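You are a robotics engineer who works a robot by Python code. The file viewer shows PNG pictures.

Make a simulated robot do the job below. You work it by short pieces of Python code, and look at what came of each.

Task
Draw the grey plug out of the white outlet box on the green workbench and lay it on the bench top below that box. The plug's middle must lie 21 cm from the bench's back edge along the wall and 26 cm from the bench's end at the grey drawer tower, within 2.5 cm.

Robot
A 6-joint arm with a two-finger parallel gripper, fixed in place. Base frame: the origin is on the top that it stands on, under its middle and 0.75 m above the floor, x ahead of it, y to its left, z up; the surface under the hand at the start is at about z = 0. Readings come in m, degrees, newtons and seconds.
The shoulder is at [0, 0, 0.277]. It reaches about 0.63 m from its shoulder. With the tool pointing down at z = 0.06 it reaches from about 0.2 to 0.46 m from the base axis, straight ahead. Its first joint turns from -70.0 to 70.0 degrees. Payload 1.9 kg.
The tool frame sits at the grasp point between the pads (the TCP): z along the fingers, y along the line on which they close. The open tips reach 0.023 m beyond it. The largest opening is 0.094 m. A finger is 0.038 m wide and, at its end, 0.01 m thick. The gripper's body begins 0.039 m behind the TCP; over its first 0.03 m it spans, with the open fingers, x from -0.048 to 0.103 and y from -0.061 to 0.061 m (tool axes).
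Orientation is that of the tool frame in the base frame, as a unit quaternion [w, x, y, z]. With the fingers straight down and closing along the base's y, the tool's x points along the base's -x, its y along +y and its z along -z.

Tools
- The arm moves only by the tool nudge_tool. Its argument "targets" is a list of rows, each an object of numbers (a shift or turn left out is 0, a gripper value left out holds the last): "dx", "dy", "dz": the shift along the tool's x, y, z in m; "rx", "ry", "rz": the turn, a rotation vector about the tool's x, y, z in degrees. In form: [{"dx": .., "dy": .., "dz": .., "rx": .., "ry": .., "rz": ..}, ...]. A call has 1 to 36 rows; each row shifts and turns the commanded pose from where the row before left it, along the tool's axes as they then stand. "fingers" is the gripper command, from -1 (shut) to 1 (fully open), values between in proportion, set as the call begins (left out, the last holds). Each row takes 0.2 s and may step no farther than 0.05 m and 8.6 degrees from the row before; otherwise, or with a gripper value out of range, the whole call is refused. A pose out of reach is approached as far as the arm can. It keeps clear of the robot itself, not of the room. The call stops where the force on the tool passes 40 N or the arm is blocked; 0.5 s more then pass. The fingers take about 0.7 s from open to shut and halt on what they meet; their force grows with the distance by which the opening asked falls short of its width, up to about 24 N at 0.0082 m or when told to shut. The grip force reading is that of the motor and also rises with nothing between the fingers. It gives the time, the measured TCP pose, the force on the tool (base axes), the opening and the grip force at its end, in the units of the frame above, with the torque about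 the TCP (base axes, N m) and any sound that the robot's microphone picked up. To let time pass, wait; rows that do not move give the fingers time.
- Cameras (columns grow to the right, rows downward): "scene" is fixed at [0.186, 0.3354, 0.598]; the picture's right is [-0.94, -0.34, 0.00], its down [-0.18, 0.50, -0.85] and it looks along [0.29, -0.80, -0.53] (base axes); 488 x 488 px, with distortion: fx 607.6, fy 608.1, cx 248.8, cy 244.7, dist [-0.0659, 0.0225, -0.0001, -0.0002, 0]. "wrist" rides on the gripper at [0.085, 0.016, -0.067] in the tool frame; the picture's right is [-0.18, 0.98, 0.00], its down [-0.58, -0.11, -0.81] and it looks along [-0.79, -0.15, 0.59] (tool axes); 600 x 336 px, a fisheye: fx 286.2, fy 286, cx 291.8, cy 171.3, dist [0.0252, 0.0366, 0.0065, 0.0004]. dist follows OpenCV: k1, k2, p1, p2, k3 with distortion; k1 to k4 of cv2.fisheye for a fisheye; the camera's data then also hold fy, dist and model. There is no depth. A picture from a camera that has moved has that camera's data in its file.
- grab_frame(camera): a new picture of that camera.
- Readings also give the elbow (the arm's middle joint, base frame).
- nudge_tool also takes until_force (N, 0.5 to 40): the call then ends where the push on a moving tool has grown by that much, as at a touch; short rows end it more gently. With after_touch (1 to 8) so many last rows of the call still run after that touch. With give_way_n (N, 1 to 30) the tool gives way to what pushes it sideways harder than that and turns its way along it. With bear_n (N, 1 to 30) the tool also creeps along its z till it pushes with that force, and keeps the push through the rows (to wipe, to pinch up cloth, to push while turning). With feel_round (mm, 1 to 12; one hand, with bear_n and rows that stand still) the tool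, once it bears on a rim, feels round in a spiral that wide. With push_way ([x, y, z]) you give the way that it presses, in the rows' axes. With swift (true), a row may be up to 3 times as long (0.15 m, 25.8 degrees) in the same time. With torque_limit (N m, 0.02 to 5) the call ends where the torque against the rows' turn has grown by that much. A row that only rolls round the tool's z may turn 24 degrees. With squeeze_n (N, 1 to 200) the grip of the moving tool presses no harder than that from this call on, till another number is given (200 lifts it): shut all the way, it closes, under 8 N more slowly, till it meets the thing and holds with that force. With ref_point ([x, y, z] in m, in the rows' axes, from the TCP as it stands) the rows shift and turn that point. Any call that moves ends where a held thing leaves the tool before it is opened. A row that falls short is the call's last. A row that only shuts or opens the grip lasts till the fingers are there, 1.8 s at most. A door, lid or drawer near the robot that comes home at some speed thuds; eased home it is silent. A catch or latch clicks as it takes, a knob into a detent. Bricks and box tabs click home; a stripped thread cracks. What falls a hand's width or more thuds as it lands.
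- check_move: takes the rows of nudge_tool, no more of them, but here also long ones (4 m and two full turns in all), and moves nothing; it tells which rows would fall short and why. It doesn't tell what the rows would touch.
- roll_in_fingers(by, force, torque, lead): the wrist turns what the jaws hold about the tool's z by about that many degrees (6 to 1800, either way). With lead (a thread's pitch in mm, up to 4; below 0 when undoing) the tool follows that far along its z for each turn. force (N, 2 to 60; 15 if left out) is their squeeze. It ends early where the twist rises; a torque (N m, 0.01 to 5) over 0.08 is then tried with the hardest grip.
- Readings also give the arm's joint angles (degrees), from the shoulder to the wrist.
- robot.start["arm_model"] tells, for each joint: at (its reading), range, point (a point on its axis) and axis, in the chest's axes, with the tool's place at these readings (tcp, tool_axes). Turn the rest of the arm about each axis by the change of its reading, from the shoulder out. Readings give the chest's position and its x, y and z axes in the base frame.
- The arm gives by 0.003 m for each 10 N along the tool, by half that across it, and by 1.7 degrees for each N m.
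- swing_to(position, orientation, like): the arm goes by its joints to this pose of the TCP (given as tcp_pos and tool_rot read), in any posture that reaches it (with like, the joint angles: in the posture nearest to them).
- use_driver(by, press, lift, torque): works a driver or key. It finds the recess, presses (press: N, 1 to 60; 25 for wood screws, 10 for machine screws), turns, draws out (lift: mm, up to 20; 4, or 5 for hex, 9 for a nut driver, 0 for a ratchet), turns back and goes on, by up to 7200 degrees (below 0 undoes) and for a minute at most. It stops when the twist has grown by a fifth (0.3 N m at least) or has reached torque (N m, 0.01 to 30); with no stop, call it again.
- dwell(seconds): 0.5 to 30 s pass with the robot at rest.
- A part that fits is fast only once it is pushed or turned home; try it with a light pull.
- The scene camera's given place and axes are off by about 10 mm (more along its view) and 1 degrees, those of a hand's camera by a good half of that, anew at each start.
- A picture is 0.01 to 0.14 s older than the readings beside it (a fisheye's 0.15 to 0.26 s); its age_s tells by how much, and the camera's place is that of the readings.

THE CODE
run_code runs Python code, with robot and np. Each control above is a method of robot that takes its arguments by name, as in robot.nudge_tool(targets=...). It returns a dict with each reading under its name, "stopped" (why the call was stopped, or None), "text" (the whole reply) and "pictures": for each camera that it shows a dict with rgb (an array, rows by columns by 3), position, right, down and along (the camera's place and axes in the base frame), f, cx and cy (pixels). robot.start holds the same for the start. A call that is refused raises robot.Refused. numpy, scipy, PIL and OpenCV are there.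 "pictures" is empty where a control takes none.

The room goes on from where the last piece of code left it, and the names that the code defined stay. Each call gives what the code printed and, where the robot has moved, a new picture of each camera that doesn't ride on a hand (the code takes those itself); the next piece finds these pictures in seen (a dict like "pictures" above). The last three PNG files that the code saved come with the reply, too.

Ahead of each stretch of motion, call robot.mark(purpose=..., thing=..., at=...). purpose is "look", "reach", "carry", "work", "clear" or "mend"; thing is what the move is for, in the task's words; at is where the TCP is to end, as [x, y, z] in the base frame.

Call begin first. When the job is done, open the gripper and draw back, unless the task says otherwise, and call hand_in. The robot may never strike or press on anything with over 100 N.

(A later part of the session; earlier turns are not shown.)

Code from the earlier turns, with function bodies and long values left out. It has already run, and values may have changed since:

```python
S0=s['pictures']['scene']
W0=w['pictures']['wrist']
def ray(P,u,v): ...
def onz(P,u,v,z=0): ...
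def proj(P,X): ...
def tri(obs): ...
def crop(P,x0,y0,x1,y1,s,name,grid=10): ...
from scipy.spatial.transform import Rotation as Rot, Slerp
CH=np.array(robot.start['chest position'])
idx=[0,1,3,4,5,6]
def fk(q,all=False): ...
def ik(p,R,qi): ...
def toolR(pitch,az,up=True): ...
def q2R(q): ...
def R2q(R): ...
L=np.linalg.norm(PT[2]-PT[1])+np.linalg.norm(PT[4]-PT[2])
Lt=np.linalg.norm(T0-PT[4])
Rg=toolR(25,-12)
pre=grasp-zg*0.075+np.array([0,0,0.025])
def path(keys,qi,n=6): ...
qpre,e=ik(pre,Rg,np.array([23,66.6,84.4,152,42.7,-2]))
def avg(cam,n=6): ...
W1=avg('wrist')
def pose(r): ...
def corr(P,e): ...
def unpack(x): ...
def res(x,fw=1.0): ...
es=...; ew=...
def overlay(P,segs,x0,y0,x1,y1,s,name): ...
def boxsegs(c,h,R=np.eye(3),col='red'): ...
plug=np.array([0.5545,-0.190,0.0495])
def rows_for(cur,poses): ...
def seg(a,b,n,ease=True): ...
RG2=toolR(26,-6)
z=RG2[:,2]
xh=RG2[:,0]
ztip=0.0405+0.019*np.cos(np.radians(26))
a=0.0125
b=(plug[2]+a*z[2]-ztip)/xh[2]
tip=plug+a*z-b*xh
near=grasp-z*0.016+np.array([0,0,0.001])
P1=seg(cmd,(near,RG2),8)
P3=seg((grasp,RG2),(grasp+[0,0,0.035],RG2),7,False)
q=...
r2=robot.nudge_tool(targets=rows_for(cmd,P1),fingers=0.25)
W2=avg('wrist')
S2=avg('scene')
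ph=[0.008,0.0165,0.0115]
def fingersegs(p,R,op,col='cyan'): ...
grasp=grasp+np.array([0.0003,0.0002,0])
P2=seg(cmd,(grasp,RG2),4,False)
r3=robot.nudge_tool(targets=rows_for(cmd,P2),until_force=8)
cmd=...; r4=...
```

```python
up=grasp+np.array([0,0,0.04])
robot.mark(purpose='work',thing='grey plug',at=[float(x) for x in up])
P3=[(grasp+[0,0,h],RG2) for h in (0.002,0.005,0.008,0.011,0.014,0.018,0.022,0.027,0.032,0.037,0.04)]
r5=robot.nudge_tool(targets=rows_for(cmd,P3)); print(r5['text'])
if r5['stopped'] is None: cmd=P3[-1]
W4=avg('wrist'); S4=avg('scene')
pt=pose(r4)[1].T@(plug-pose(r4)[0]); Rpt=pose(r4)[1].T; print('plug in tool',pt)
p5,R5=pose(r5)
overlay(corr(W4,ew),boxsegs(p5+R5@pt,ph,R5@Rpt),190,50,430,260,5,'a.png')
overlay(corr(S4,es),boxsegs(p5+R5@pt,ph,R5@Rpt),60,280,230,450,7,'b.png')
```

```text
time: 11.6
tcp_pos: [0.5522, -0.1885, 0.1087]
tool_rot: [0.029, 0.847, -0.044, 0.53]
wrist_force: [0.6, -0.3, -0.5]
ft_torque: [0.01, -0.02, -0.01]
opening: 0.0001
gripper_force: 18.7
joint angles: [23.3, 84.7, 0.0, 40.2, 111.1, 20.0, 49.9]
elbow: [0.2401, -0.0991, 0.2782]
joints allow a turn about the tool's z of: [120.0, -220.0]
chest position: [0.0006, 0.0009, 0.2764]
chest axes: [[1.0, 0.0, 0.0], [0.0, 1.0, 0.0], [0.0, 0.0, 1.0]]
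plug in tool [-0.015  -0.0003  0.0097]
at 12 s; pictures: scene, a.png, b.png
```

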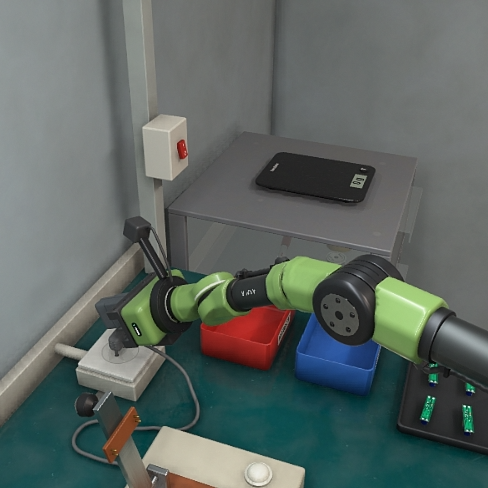

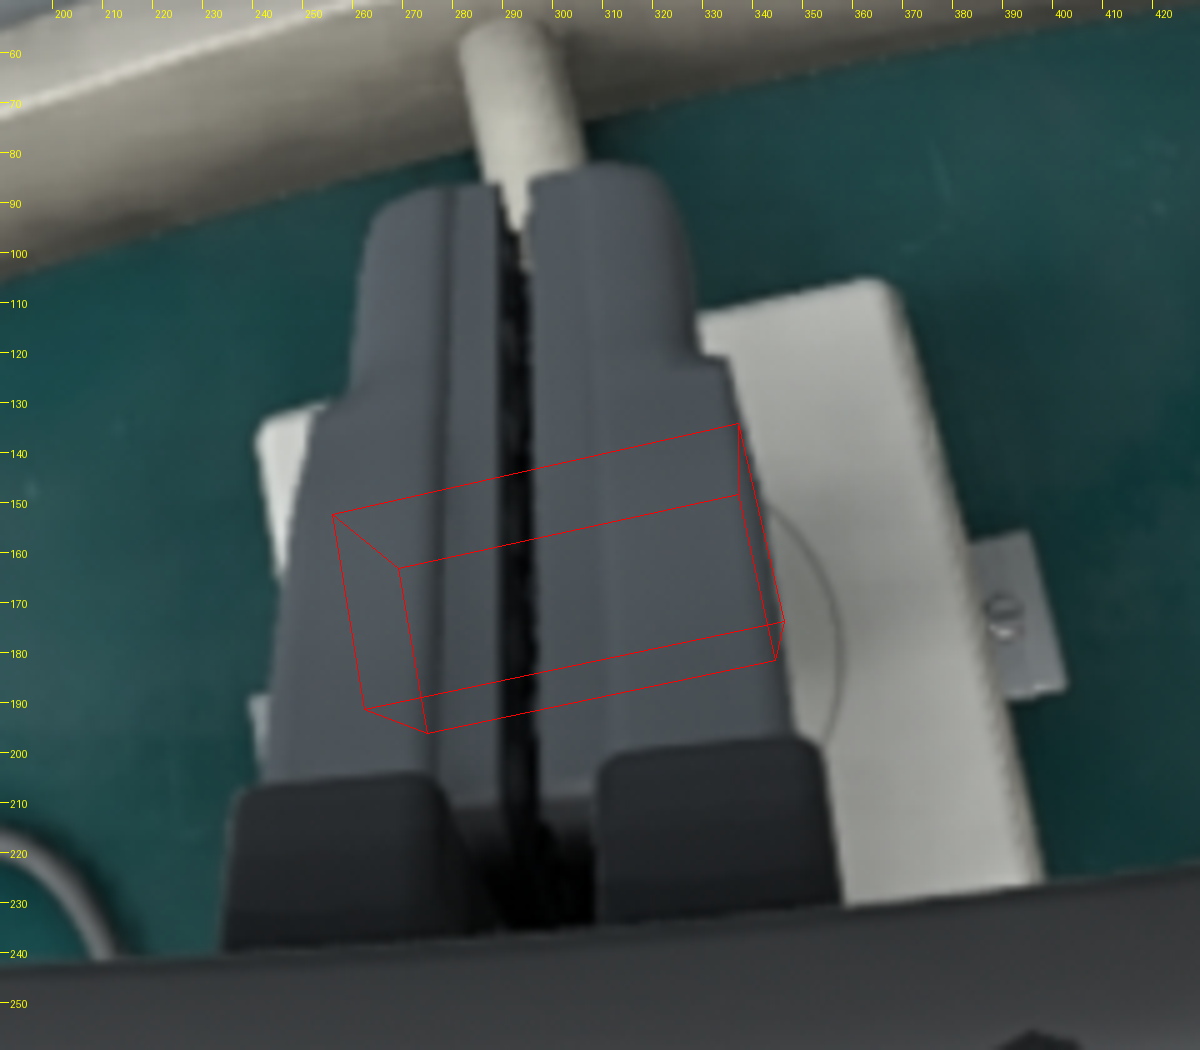

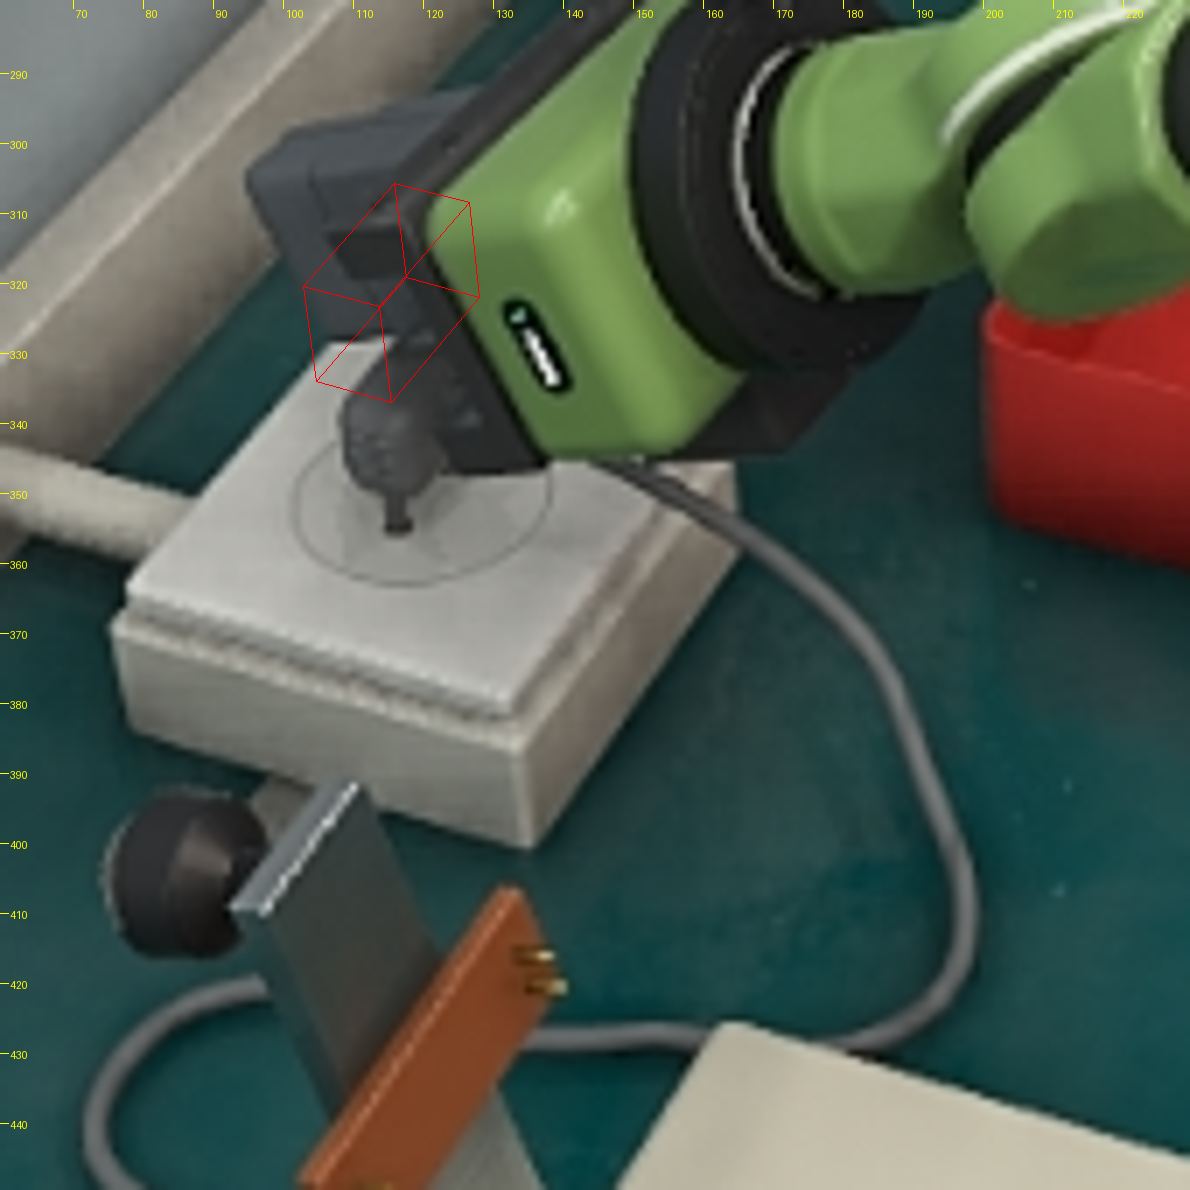

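```python
S4=avg('scene',12)
im=corr(S4,es); im['rgb']=(255*(S4['rgb']/255.)**0.7).astype(np.uint8)
overlay(im,boxsegs(plug+[0,0,0.010],ph)+[([[0.5545,y,0.037],[0.5545,y,0.048]],'yellow') for y in (-0.1805,-0.1995)],95,315,150,370,16,'a.png')
crop(im,95,315,150,370,16,'b.png')
for h in (0,0.008,0.01,0.012): print(h,proj(im,plug+[0,0.012,h-0.0115]))
```

```text
0 [115.5878 356.3291]
0.008 [114.9898 351.8829]
0.01 [114.8394 350.7637]
0.012 [114.6887 349.6415]
at 12 s; pictures: a.png, b.png
```

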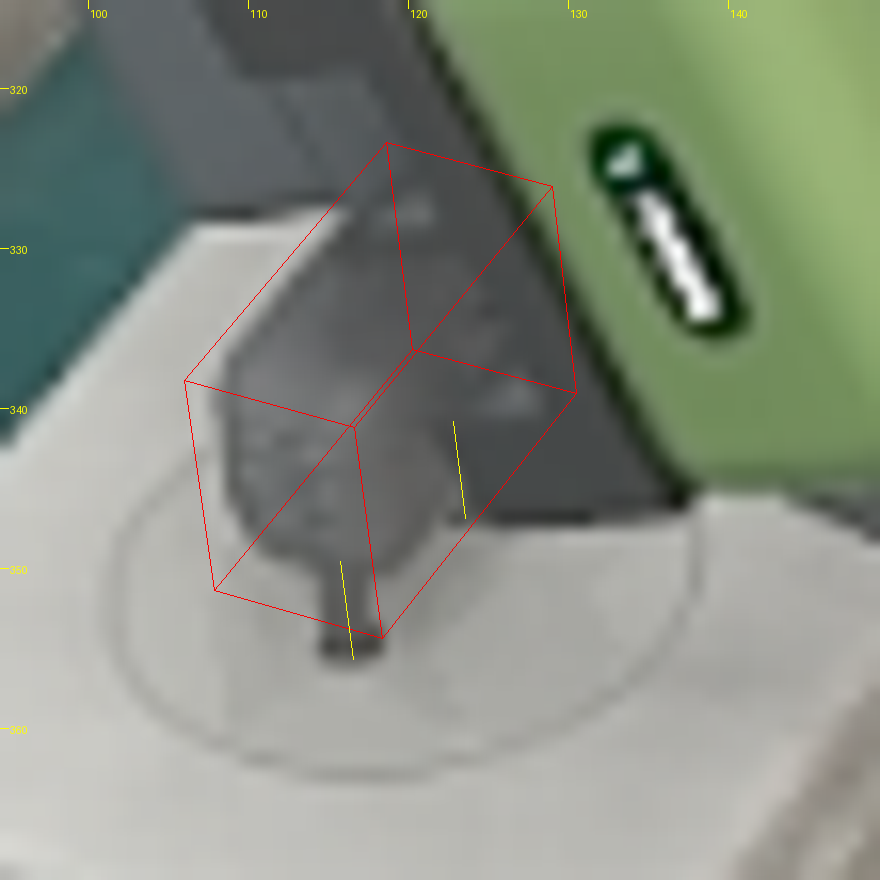

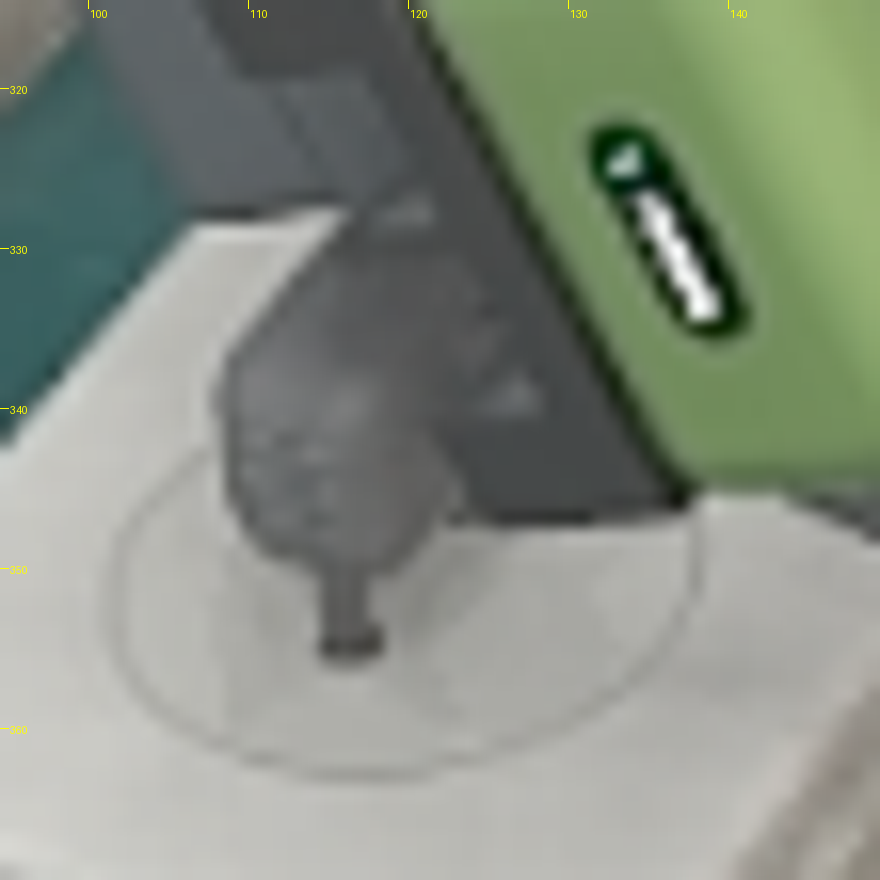

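```python
plug2=plug+np.array([0.0003,0,0.0105])
RG3=toolR(26,-3); z=RG3[:,2]; xh=RG3[:,0]
ztip=0.0405+0.019*np.cos(np.radians(26))
a=0.0135; b=(plug2[2]+a*z[2]-ztip)/xh[2]
grasp2=plug2+a*z-b*xh-0.023*z; print(b,grasp2,np.linalg.norm(grasp2-z*Lt-CH))
sl=Slerp([0,1],Rot.from_matrix([cmd[1],RG3]))
P4=[(cmd[0]+(grasp2-cmd[0])*u,sl(u).as_matrix()) for u in (0.02,0.06,0.12,0.2,0.32,0.44,0.56,0.68,0.8,0.9,0.96,1)]
print(robot.check_move(targets=rows_for(cmd,P4))['text'])
robot.mark(purpose='mend',thing='grey plug',at=[float(x) for x in grasp2])
r6=robot.nudge_tool(targets=rows_for(cmd,P4),fingers=0.15,until_force=8); print(r6['text'])
if r6['stopped'] is None: cmd=P4[-1]
W5=avg('wrist')
overlay(corr(W5,ew),boxsegs(plug2,ph)+fingersegs(*pose(r6),r6['opening']),170,50,450,260,4,'a.png')
```

```text
-0.0038886521063729394 [ 0.548  -0.1896  0.0677] 0.45796921721606887
every row is in reach
time: 14.4
tcp_pos: [0.5483, -0.1895, 0.0682]
tool_rot: [0.015, 0.848, -0.022, 0.53]
wrist_force: [-0.1, 0.1, 0.9]
ft_torque: [0.0, 0.0, -0.04]
opening: 0.0546
gripper_force: 0.2
joint angles: [24.5, 95.1, 0.0, 27.4, 97.9, 22.9, 59.9]
elbow: [0.2322, -0.1046, 0.2301]
joints allow a turn about the tool's z of: [110.0, -230.0]
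chest position: [0.0006, 0.0009, 0.2764]
chest axes: [[1.0, 0.0, 0.0], [0.0, 1.0, 0.0], [0.0, 0.0, 1.0]]
at 14 s; pictures: scene, a.png
```

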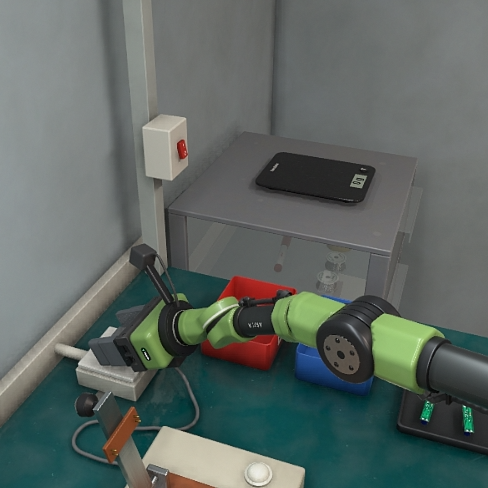

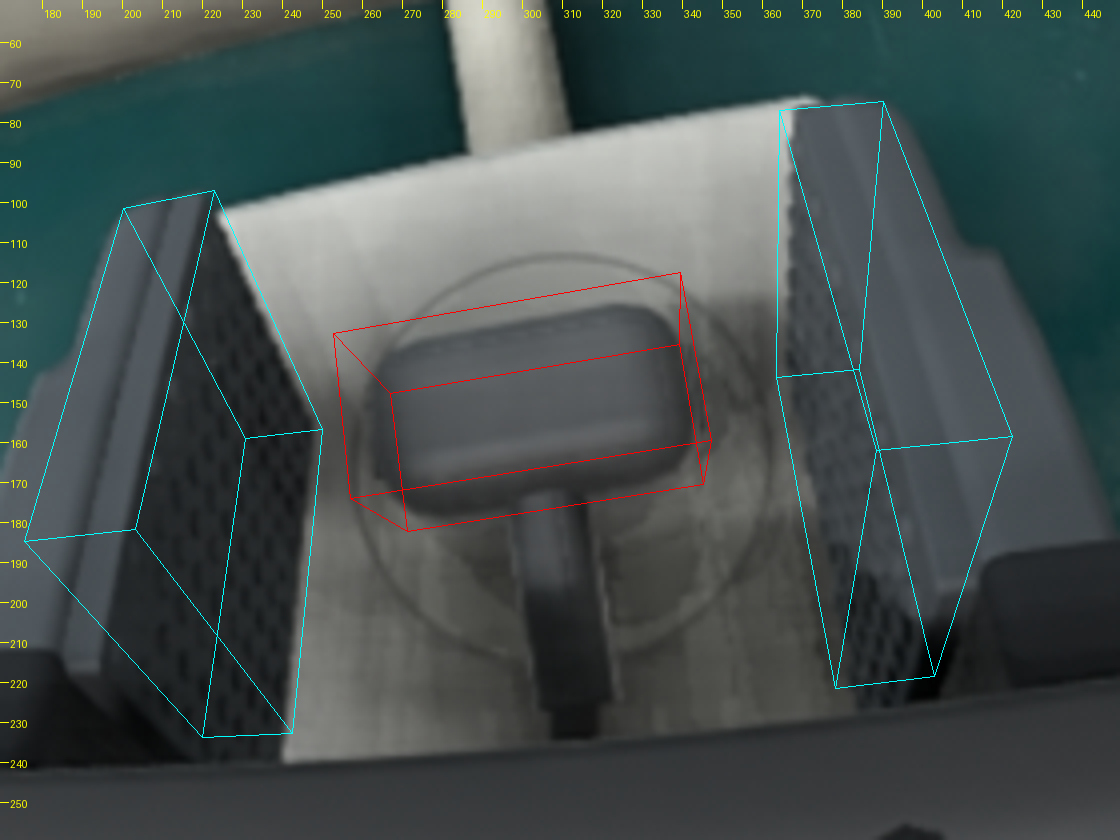

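```python
r7=robot.nudge_tool(targets=[{},{}],fingers=-1); print(r7['text'])
W6=avg('wrist')
up=grasp2+np.array([0,0,0.020])
robot.mark(purpose='work',thing='grey plug',at=[float(x) for x in up])
P5=[(grasp2+[0,0,h],RG3) for h in (0.002,0.005,0.008,0.011,0.014,0.017,0.020)]
r8=robot.nudge_tool(targets=rows_for(cmd,P5)); print(r8['text'])
if r8['stopped'] is None: cmd=P5[-1]
W7=avg('wrist'); S7=avg('scene')
pt=pose(r7)[1].T@(plug2-pose(r7)[0]); Rpt=pose(r7)[1].T; print('plug in tool',pt)
p8,R8=pose(r8)
overlay(corr(W6,ew),boxsegs(plug2,ph),190,50,430,260,4,'c.png')
overlay(corr(W7,ew),boxsegs(p8+R8@pt,ph,R8@Rpt),190,50,430,260,4,'a.png')
overlay(corr(S7,es),boxsegs(p8+R8@pt,ph,R8@Rpt),60,280,200,410,8,'b.png')
```

```text
time: 15.4
tcp_pos: [0.5482, -0.1896, 0.0682]
tool_rot: [0.014, 0.849, -0.022, 0.529]
wrist_force: [-0.8, -0.6, 0.4]
mean force: [0.25, 0.29, 0.41]
ft_torque: [0.0, 0.03, 0.01]
opening: 0.0308
gripper_force: 23.9
joint angles: [24.5, 95.1, 0.0, 27.5, 97.8, 22.9, 60.0]
elbow: [0.2322, -0.1046, 0.2301]
joints allow a turn about the tool's z of: [110.0, -230.0]
chest position: [0.0006, 0.0009, 0.2764]
chest axes: [[1.0, 0.0, 0.0], [0.0, 1.0, 0.0], [0.0, 0.0, 1.0]]
time: 17.2
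tcp_pos: [0.5485, -0.1883, 0.0886]
tool_rot: [0.015, 0.847, -0.022, 0.53]
wrist_force: [0.8, 0.6, -1.2]
ft_torque: [-0.03, -0.01, 0.01]
opening: 0.0307
gripper_force: 23.7
joint angles: [24.5, 88.9, 0.0, 36.2, 104.2, 23.8, 52.7]
elbow: [0.2337, -0.1059, 0.2576]
joints allow a turn about the tool's z of: [120.0, -220.0]
chest position: [0.0006, 0.0009, 0.2764]
chest axes: [[1.0, 0.0, 0.0], [0.0, 1.0, 0.0], [0.0, 0.0, 1.0]]
heard: pop
plug in tool [-0.0044  0.0001  0.0095]
at 17 s; pictures: scene, c.png, a.png, b.png
```

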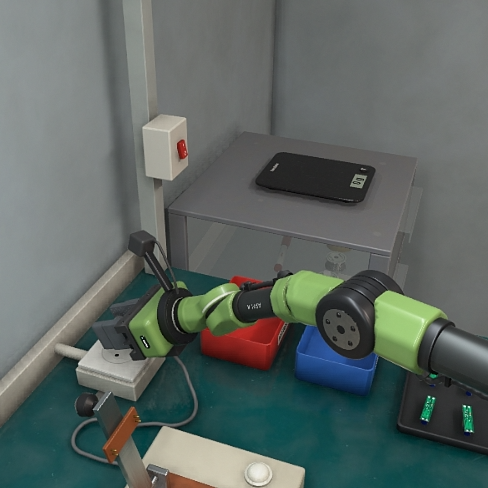

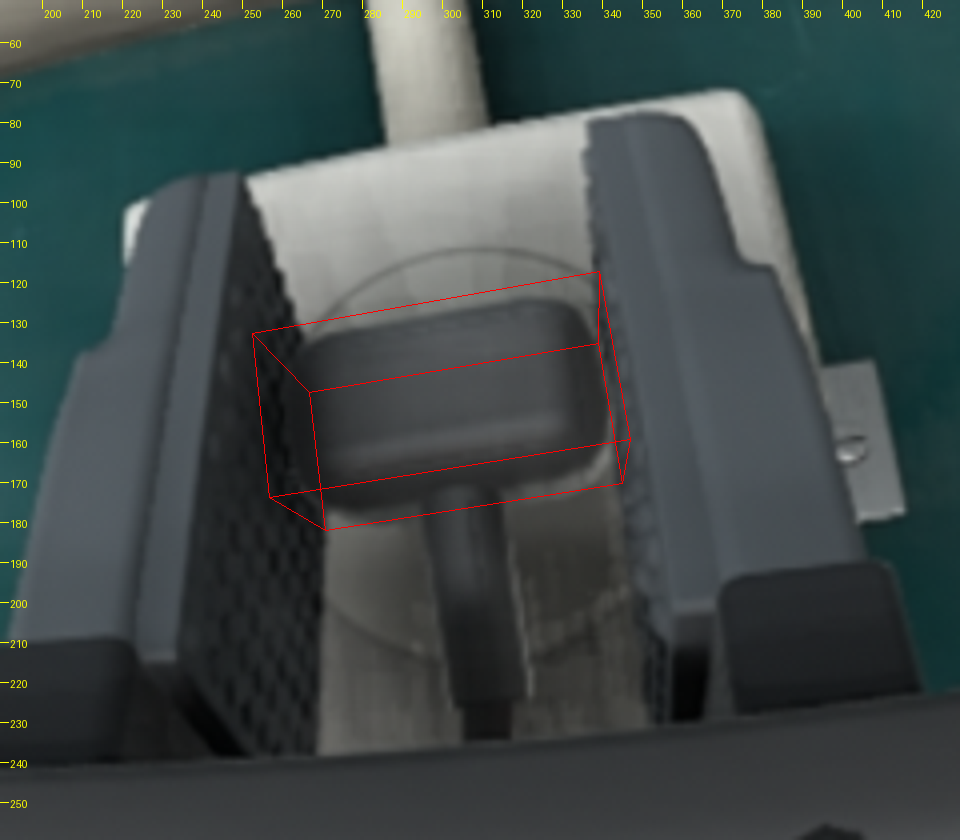

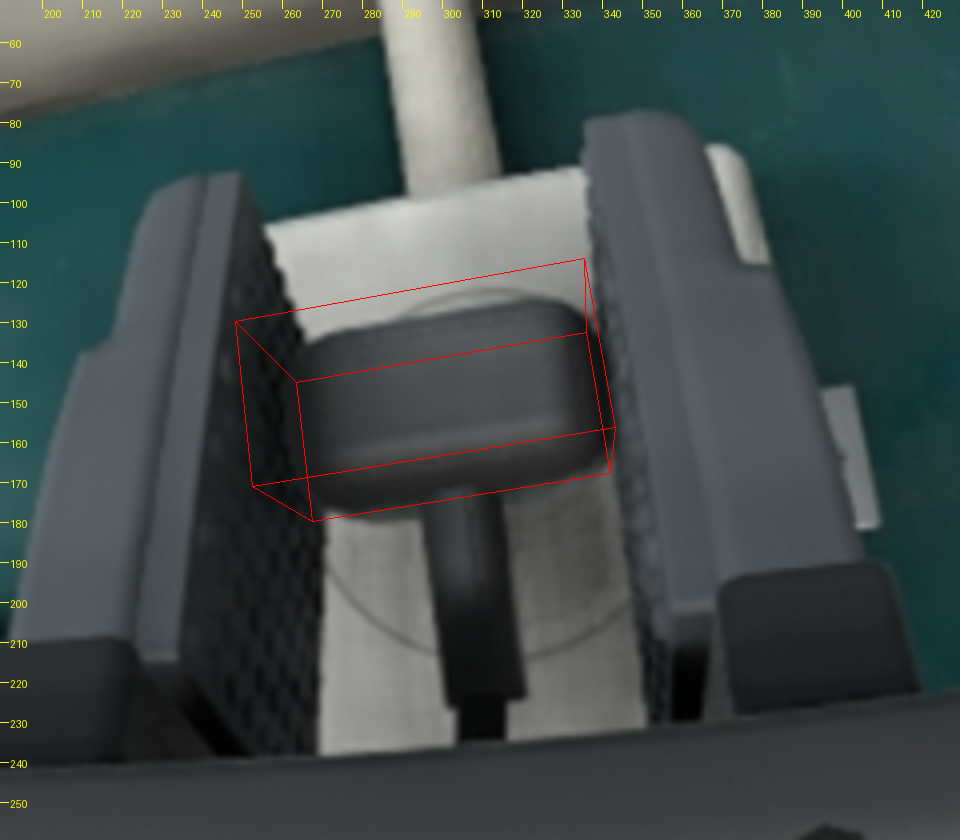

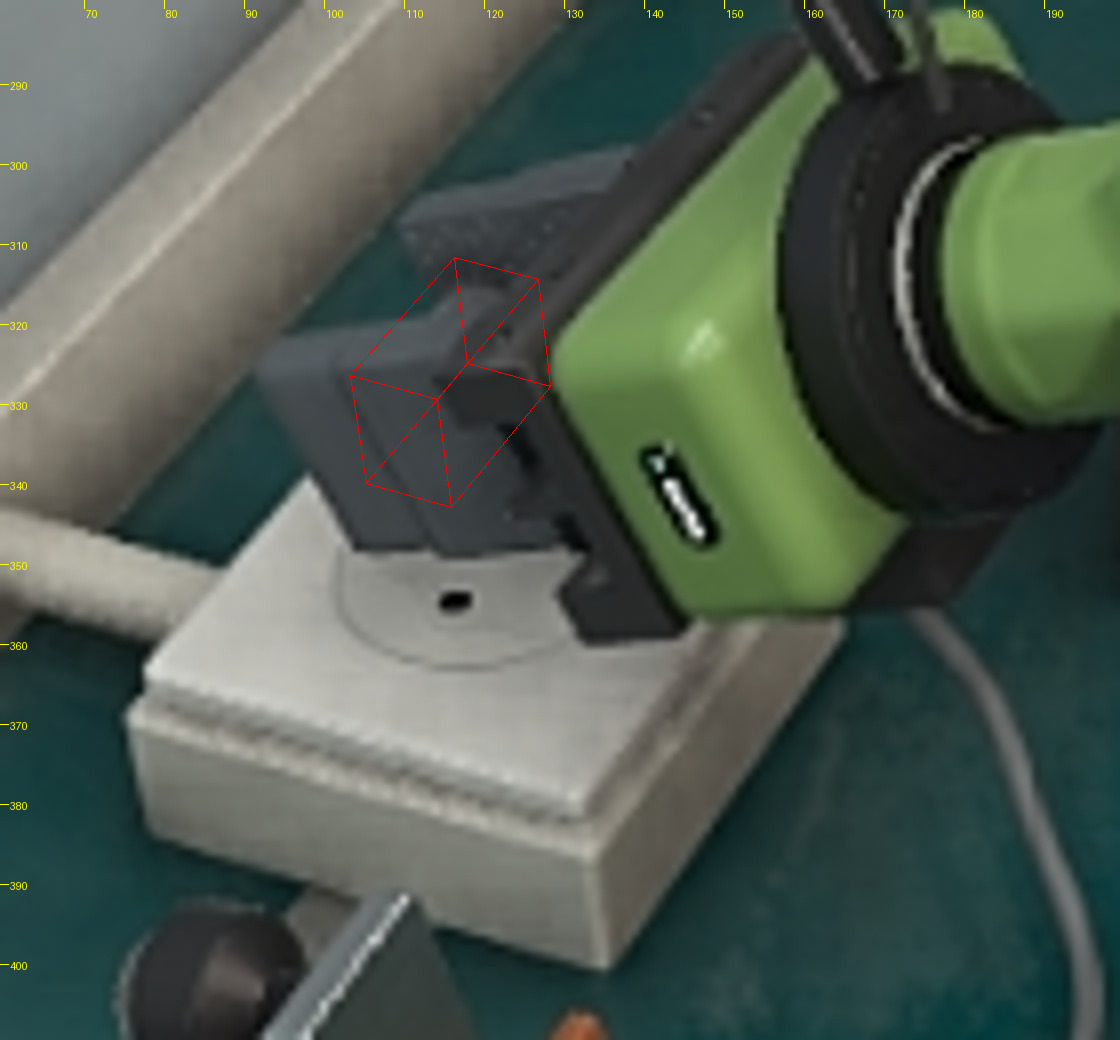

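```python
# wall duct's top front edge from two views (line along y)
def line_xz(obs):
    A=[];b=[]
    for P,u,v in obs:
        d=ray(P,u,v);n=np.array([d[2],-d[0]]);n/=np.linalg.norm(n);A.append(n);b.append(n@P['position'][[0,2]])
    return np.linalg.lstsq(np.array(A),np.array(b),rcond=None)[0]
C0,C1,CS=corr(W0,ew),corr(W1,ew),corr(S0,es)
print('duct top front edge',line_xz([(C0,290,204),(C0,400,191),(CS,120,267),(CS,100,288),(C1,250,7.5)]))
print('pipe at duct',tri([(CS,56,347.5),(C1,277.5,14),(C0,352,190)]))
def bez(ps,t):
    ps=[np.array(p,float) for p in ps]
    while len(ps)>1: ps=[a+(b-a)*t for a,b in zip(ps[:-1],ps[1:])]
    return ps[0]
c0=cmd[0]+cmd[1]@pt
aim=np.array([0.434,-0.189,0.045])
PITCH,AZ=75,-16
P6=[]
for t in np.linspace(0,1,19)[1:]:
    u=0.4*t+0.6*(3*t*t-2*t**3)
    c=bez([c0,c0+[-0.025,0,0.025],aim+[0.005,0,0.065],aim],u)
    R=toolR(26+(PITCH-26)*u**1.15,-3+(AZ+3)*u**3)
    P6.append((c-R@pt,R))
q=np.array(r8['joint angles'])[idx]
pin=Rpt@np.array([0,0,-0.0305])+pt
for p,R in P6+[(P6[-1][0]-[0,0,0.024],P6[-1][1])]:
    q,e=ik(p,R,q); print(p,np.round(q),round(e,1),'pin',p+R@pin,'tip',(p+R@[-.019,0,.023])[2].round(4))
print(robot.check_move(targets=rows_for(cmd,P6+[(P6[-1][0]-[0,0,0.026],P6[-1][1])]))['text'])
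```

```text
duct top front edge [0.6667 0.0254]
pipe at duct (array([ 0.6619, -0.1889,  0.0093]), [array([0.3, 0.2]), array([-0.4, -0.7]), array([-0.1, -0.1])])
[ 0.5459 -0.1896  0.0898] [ 25.  87.  39. 104.  24.  52.] 0.0 pin [ 0.552 -0.19   0.051] tip 0.0624
[ 0.5426 -0.1896  0.0925] [ 25.  85.  42. 103.  24.  53.] 0.0 pin [ 0.5479 -0.19    0.0536] tip 0.0649
[ 0.538  -0.1896  0.0956] [ 25.  83.  45. 101.  23.  55.] 0.0 pin [ 0.542  -0.1899  0.0566] tip 0.0677
[ 0.5319 -0.1896  0.0989] [25. 80. 49. 98. 22. 58.] 0.0 pin [ 0.5344 -0.1898  0.0597] tip 0.0705
[ 0.5243 -0.1896  0.1019] [25. 78. 52. 94. 21. 62.] 0.0 pin [ 0.525  -0.1896  0.0626] tip 0.0732
[ 0.5153 -0.1895  0.1044] [26. 75. 56. 88. 20. 68.] 0.0 pin [ 0.514  -0.1895  0.0652] tip 0.0753
[ 0.5053 -0.1894  0.1061] [26. 72. 59. 80. 19. 76.] 0.0 pin [ 0.5018 -0.1892  0.067 ] tip 0.0767
[ 0.4946 -0.1893  0.1067] [26. 70. 62. 70. 19. 86.] 0.0 pin [ 0.4887 -0.1889  0.0679] tip 0.0771
[ 0.4837 -0.1892  0.1061] [26. 68. 64. 58. 18. 98.] 0.0 pin [ 0.4754 -0.1886  0.0677] tip 0.0763
[ 0.4732 -0.1891  0.104 ] [ 26.  67.  66.  45.  19. 110.] 0.0 pin [ 0.4625 -0.1881  0.0662] tip 0.0741
[ 0.4635 -0.1891  0.1004] [ 26.  66.  67.  33.  20. 122.] 0.0 pin [ 0.4504 -0.1876  0.0634] tip 0.0707
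[ 0.455  -0.189   0.0954] [ 26.  66.  67.  23.  23. 132.] 0.0 pin [ 0.4397 -0.187   0.0593] tip 0.0659
[ 0.4481 -0.189   0.0892] [ 26.  67.  66.  14.  26. 140.] 0.0 pin [ 0.4307 -0.1863  0.0541] tip 0.06
[ 0.4429 -0.1891  0.0821] [ 25.  68.  64.   7.  29. 146.] 0.0 pin [ 0.4236 -0.1855  0.0481] tip 0.0534
[ 0.4393 -0.1891  0.0746] [ 25.  69.  61.   1.  33. 151.] 0.0 pin [ 0.4184 -0.1847  0.0417] tip 0.0463
[ 0.4372 -0.1892  0.0673] [ 25.  71.  58.  -3.  38. 154.] 0.0 pin [ 0.415  -0.1839  0.0353] tip 0.0394
[ 0.4361 -0.1894  0.0606] [ 25.  73.  55.  -6.  41. 156.] 0.0 pin [ 0.413  -0.1832  0.0295] tip 0.0332
[ 0.4358 -0.1895  0.0554] [ 24.  75.  51.  -8.  45. 158.] 0.0 pin [ 0.4119 -0.1827  0.0249] tip 0.0282
[ 0.4358 -0.1895  0.0314] [ 24.  80.  48.  -8.  43. 158.] 0.0 pin [ 0.4119 -0.1827  0.0009] tip 0.0042
every row is in reach
at 17 s; pictures: scene
```

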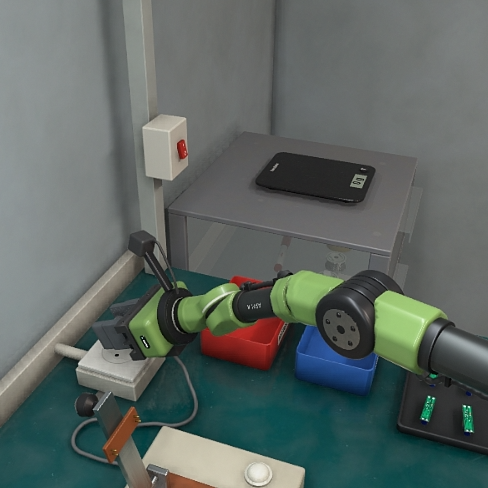

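```python
PITCH,AZ=80,-16
aim=np.array([0.435,-0.189,0.040])
P6=[]
for t in np.linspace(0,1,19)[1:]:
    u=0.4*t+0.6*(3*t*t-2*t**3)
    c=bez([c0,c0+[-0.025,0,0.025],aim+[0.005,0,0.07],aim],u)
    R=toolR(26+(PITCH-26)*u**1.2,-3+(AZ+3)*u**3)
    P6.append((c-R@pt,R))
q=np.array(r8['joint angles'])[idx]
for p,R in P6+[(P6[-1][0]-[0,0,0.024],P6[-1][1])]: q,e=ik(p,R,q)
print(q,e)
chk=robot.check_move(targets=rows_for(cmd,P6+[(P6[-1][0]-[0,0,0.026],P6[-1][1])]))['text']; print(chk)
if 'every row is in reach' in chk and q[5]<168:
    robot.mark(purpose='carry',thing='grey plug',at=[float(x) for x in P6[-1][0]-[0,0,0.021]])
    r9=robot.nudge_tool(targets=rows_for(cmd,P6)); print(r9['text'])
    if r9['stopped'] is None: cmd=P6[-1]
    W8=avg('wrist'); S8=avg('scene'); p9,R9=pose(r9)
    tgt=np.array([0.438,-0.190,0.0]); circ=[([tgt+0.025*np.array([np.cos(a),np.sin(a),0]) for a in np.linspace(0,2*np.pi,40)],'yellow')]
    overlay(corr(W8,ew),boxsegs(p9+R9@pt,ph,R9@Rpt)+circ,60,0,560,280,3,'a.png')
    overlay(corr(S8,es),boxsegs(p9+R9@pt,ph,R9@Rpt)+circ,60,280,330,470,5,'b.png')
```

```text
[ 24.0558  86.8936  31.6913 -14.4038  60.2684 154.7743] 5.753188204336524e-12
every row is in reach
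time: 21.3
tcp_pos: [0.4374, -0.1886, 0.0513]
tool_rot: [0.014, 0.987, -0.138, 0.086]
wrist_force: [-0.6, -0.3, -1.0]
ft_torque: [0.01, 0.02, 0.03]
opening: 0.0306
gripper_force: 23.5
joint angles: [23.7, 82.0, 0.0, 35.9, -15.0, 61.0, 155.0]
elbow: [0.238, -0.1054, 0.2864]
joints allow a turn about the tool's z of: [10.0, -320.0]
chest position: [0.0006, 0.0009, 0.2764]
chest axes: [[1.0, 0.0, 0.0], [0.0, 1.0, 0.0], [0.0, 0.0, 1.0]]
at 21 s; pictures: scene, a.png, b.png
```

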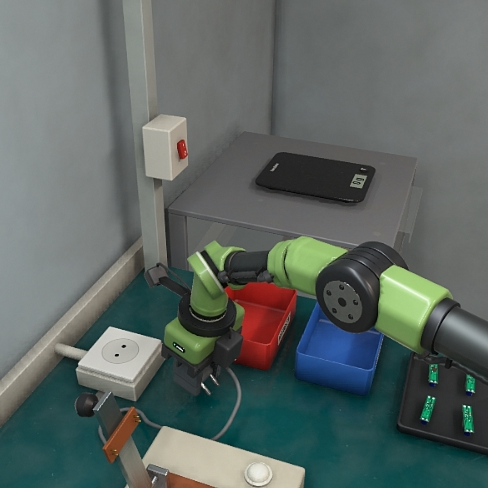

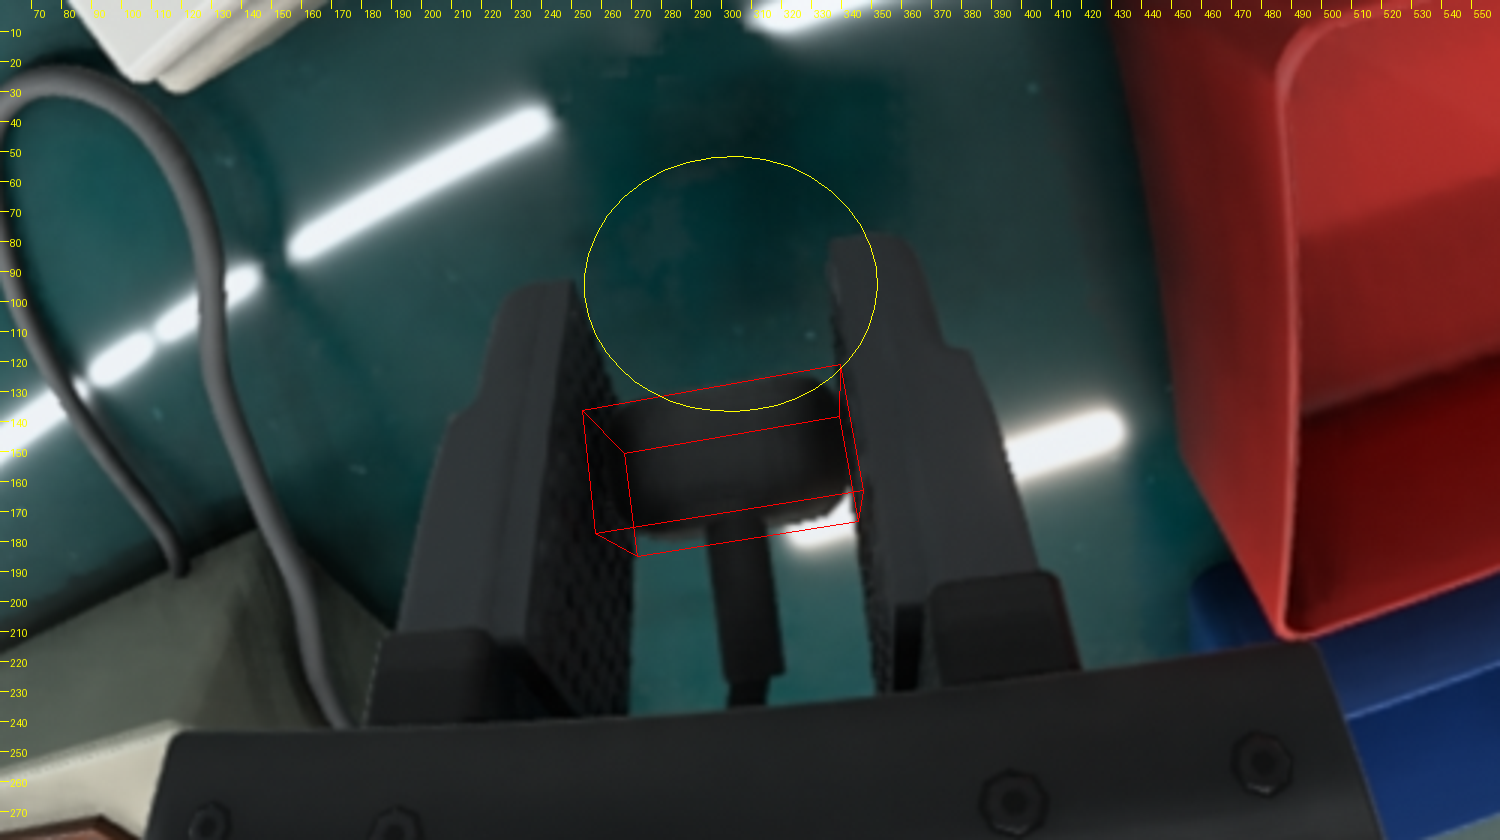

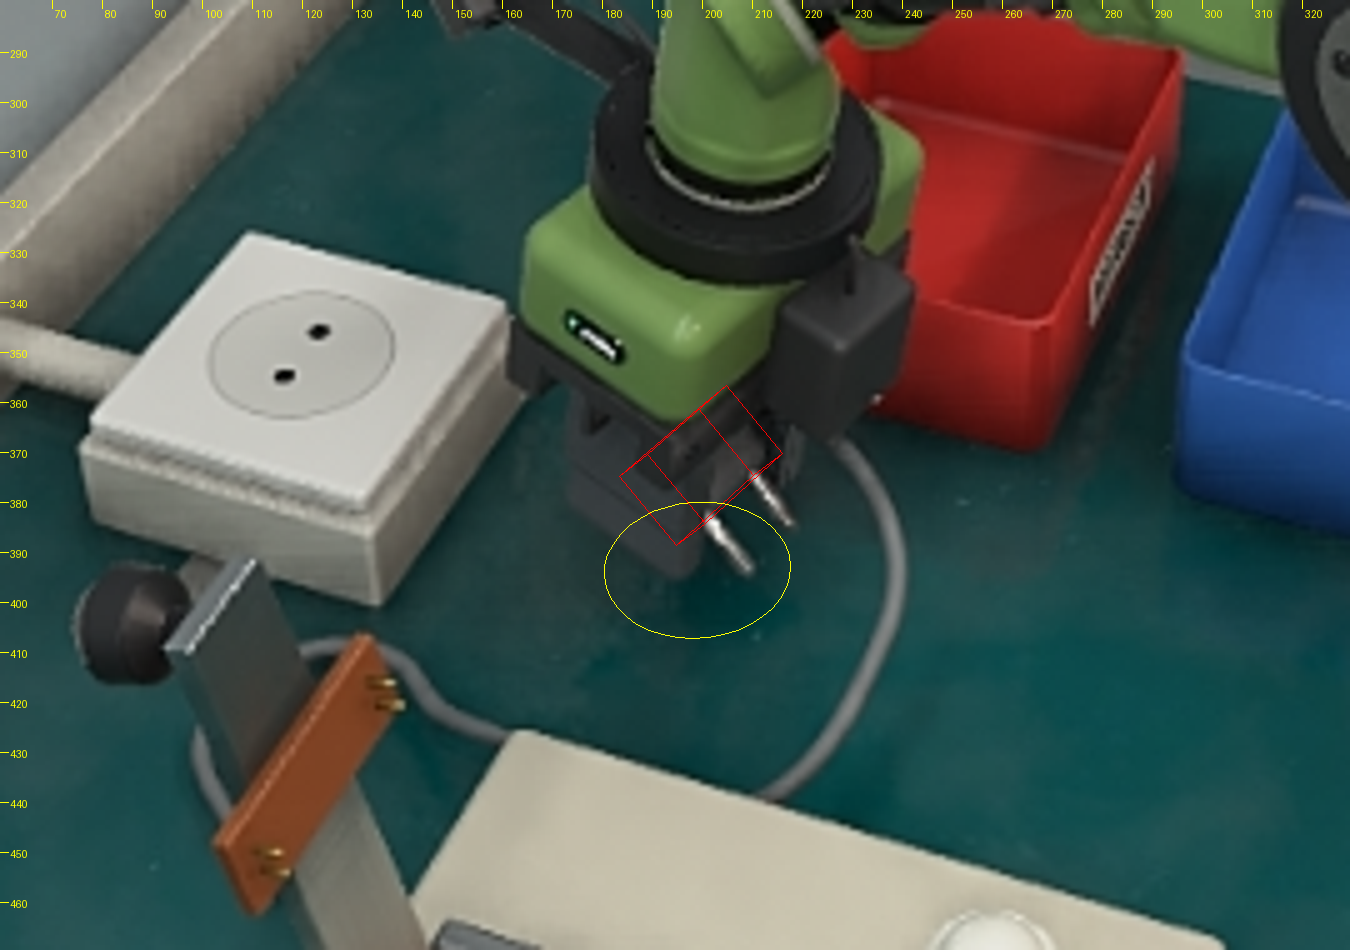

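```python
P7=[(cmd[0]-np.array([0,0,h]),cmd[1]) for h in (0.005,0.010,0.014,0.017,0.019,0.021,0.0225,0.024,0.0255)]
r10=robot.nudge_tool(targets=rows_for(cmd,P7),until_force=3); print(r10['text'])
p10,R10=pose(r10); print('plug',p10+R10@pt,'pin',p10+R10@pin,'tip',p10+R10@[-.019,0,.023])
W9=avg('wrist'); S9=avg('scene')
overlay(corr(W9,ew),boxsegs(p10+R10@pt,ph,R10@Rpt)+circ,60,0,560,280,3,'a.png')
overlay(corr(S9,es),boxsegs(p10+R10@pt,ph,R10@Rpt)+circ,80,320,280,470,7,'b.png')
```

```text
time: 23.6
tcp_pos: [0.4389, -0.1889, 0.0293]
tool_rot: [0.014, 0.987, -0.138, 0.085]
wrist_force: [1.6, -0.3, -0.3]
ft_torque: [-0.01, 0.02, 0.0]
opening: 0.0306
gripper_force: 24.4
joint angles: [23.8, 86.5, 0.0, 31.9, -14.8, 60.6, 155.0]
elbow: [0.2331, -0.1038, 0.267]
joints allow a turn about the tool's z of: [10.0, -320.0]
chest position: [0.0006, 0.0009, 0.2764]
chest axes: [[1.0, 0.0, 0.0], [0.0, 1.0, 0.0], [0.0, 0.0, 1.0]]
stopped in row 9: the force on the tool changed by as much as was asked; the commanded pose now lies on the row's line, as far along as the tool got
plug [ 0.4362 -0.1882  0.0191] pin [ 0.4125 -0.1815  0.0012] tip [ 0.4247 -0.1849  0.0034]
at 24 s; pictures: scene, a.png, b.png
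```

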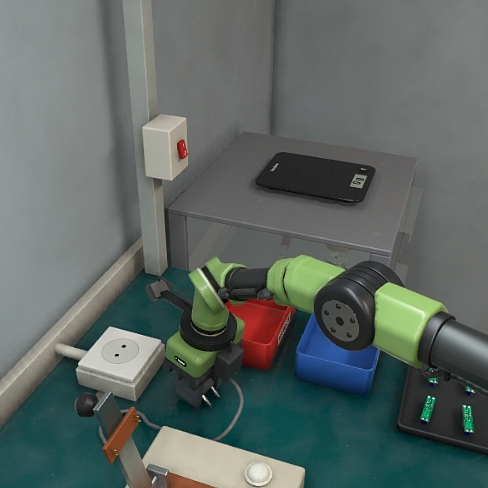

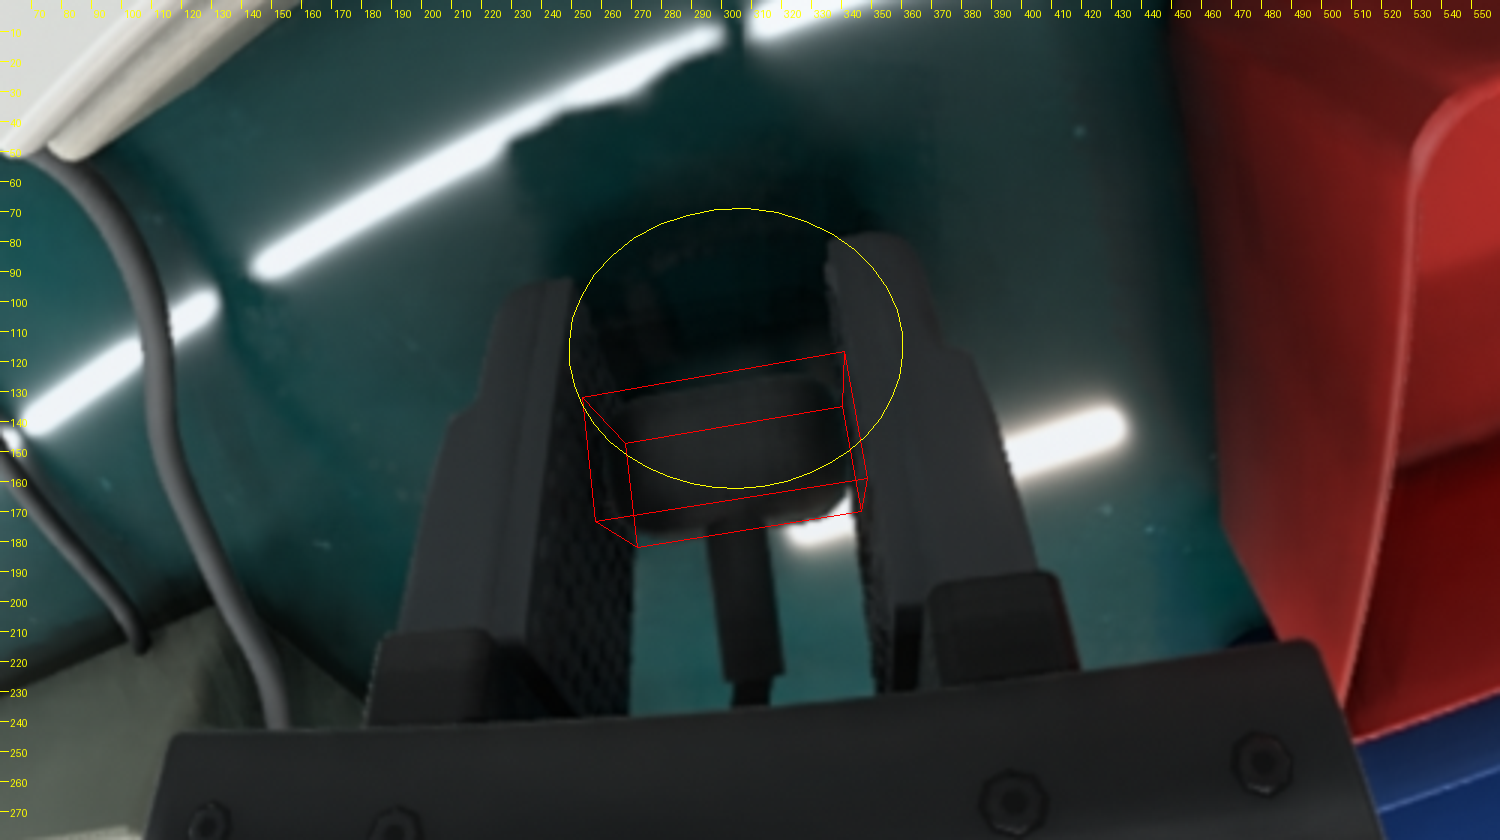

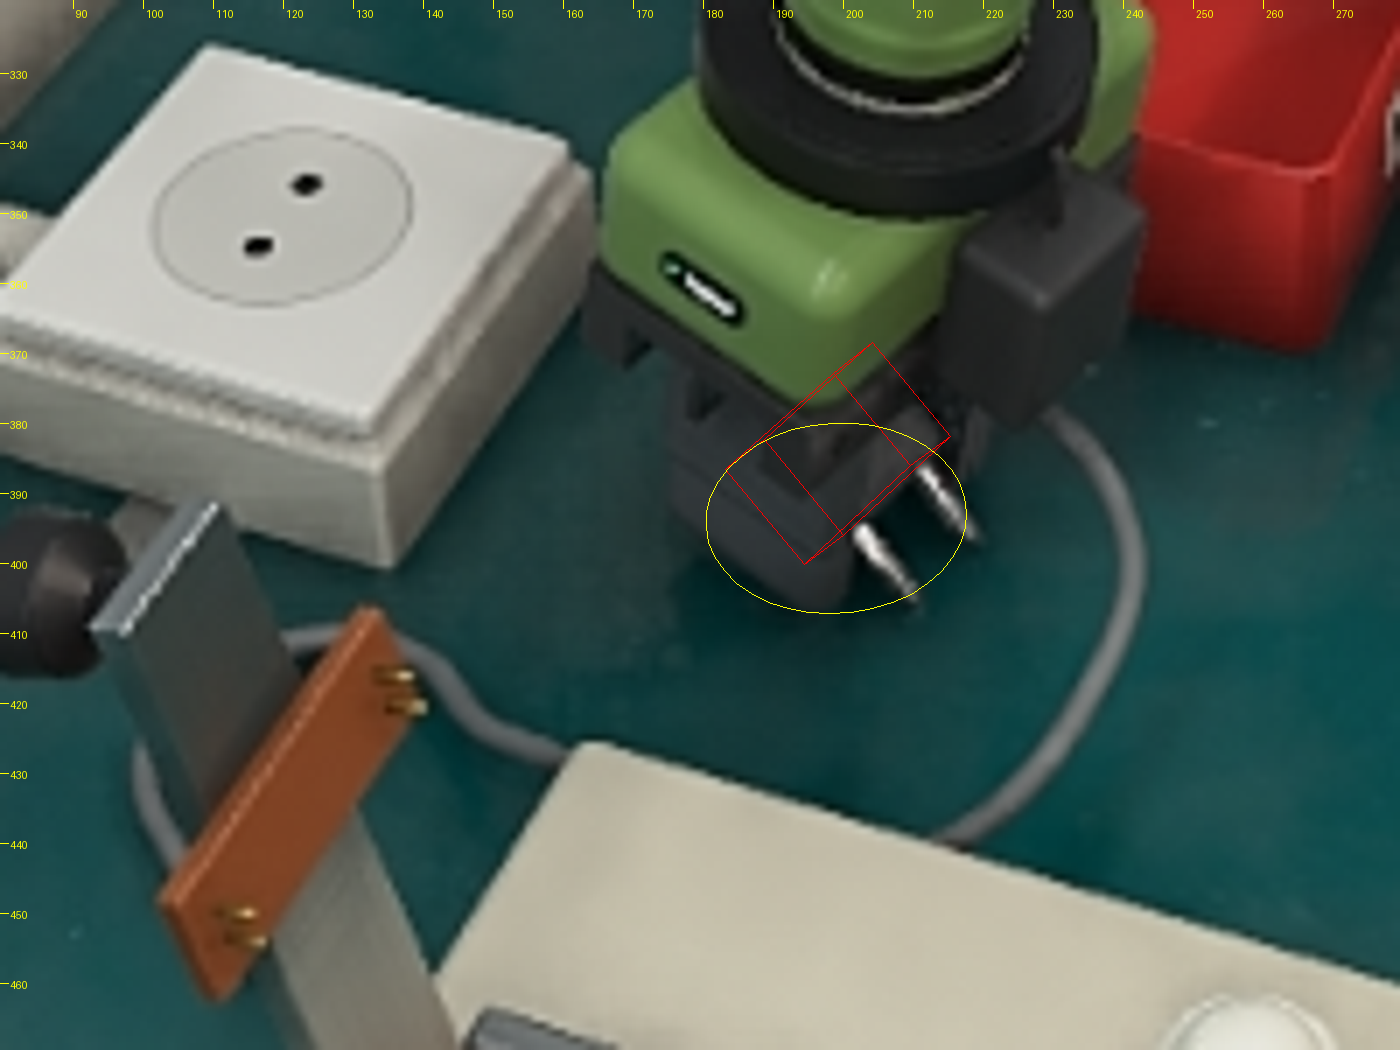

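```python
robot.mark(purpose='clear',thing='grey plug',at=[float(x) for x in p10+[-0.02,0.005,0.13]])
r11=robot.nudge_tool(targets=[{},{},{}],fingers=-0.1); print(r11['text'])
W10=avg('wrist'); S10=avg('scene')
def bright(P,g=0.6): Q=dict(P); Q['rgb']=(255*(P['rgb']/255.)**g).astype(np.uint8); return Q
overlay(bright(corr(W10,ew)),circ,60,0,560,280,3,'a.png')
overlay(bright(corr(S10,es),.8),circ,80,320,280,470,7,'b.png')
```

```text
time: 24.5
tcp_pos: [0.4388, -0.1888, 0.0293]
tool_rot: [0.014, 0.987, -0.138, 0.085]
wrist_force: [0.7, -0.4, -1.8]
mean force: [0.21, -0.26, 0.08]
ft_torque: [-0.01, 0.01, 0.02]
opening: 0.0426
gripper_force: 0.0
joint angles: [23.8, 86.5, 0.0, 31.8, -14.8, 60.6, 155.0]
elbow: [0.2331, -0.1038, 0.267]
joints allow a turn about the tool's z of: [10.0, -320.0]
chest position: [0.0006, 0.0009, 0.2764]
chest axes: [[1.0, 0.0, 0.0], [0.0, 1.0, 0.0], [0.0, 0.0, 1.0]]
at 25 s; pictures: scene, a.png, b.png
```

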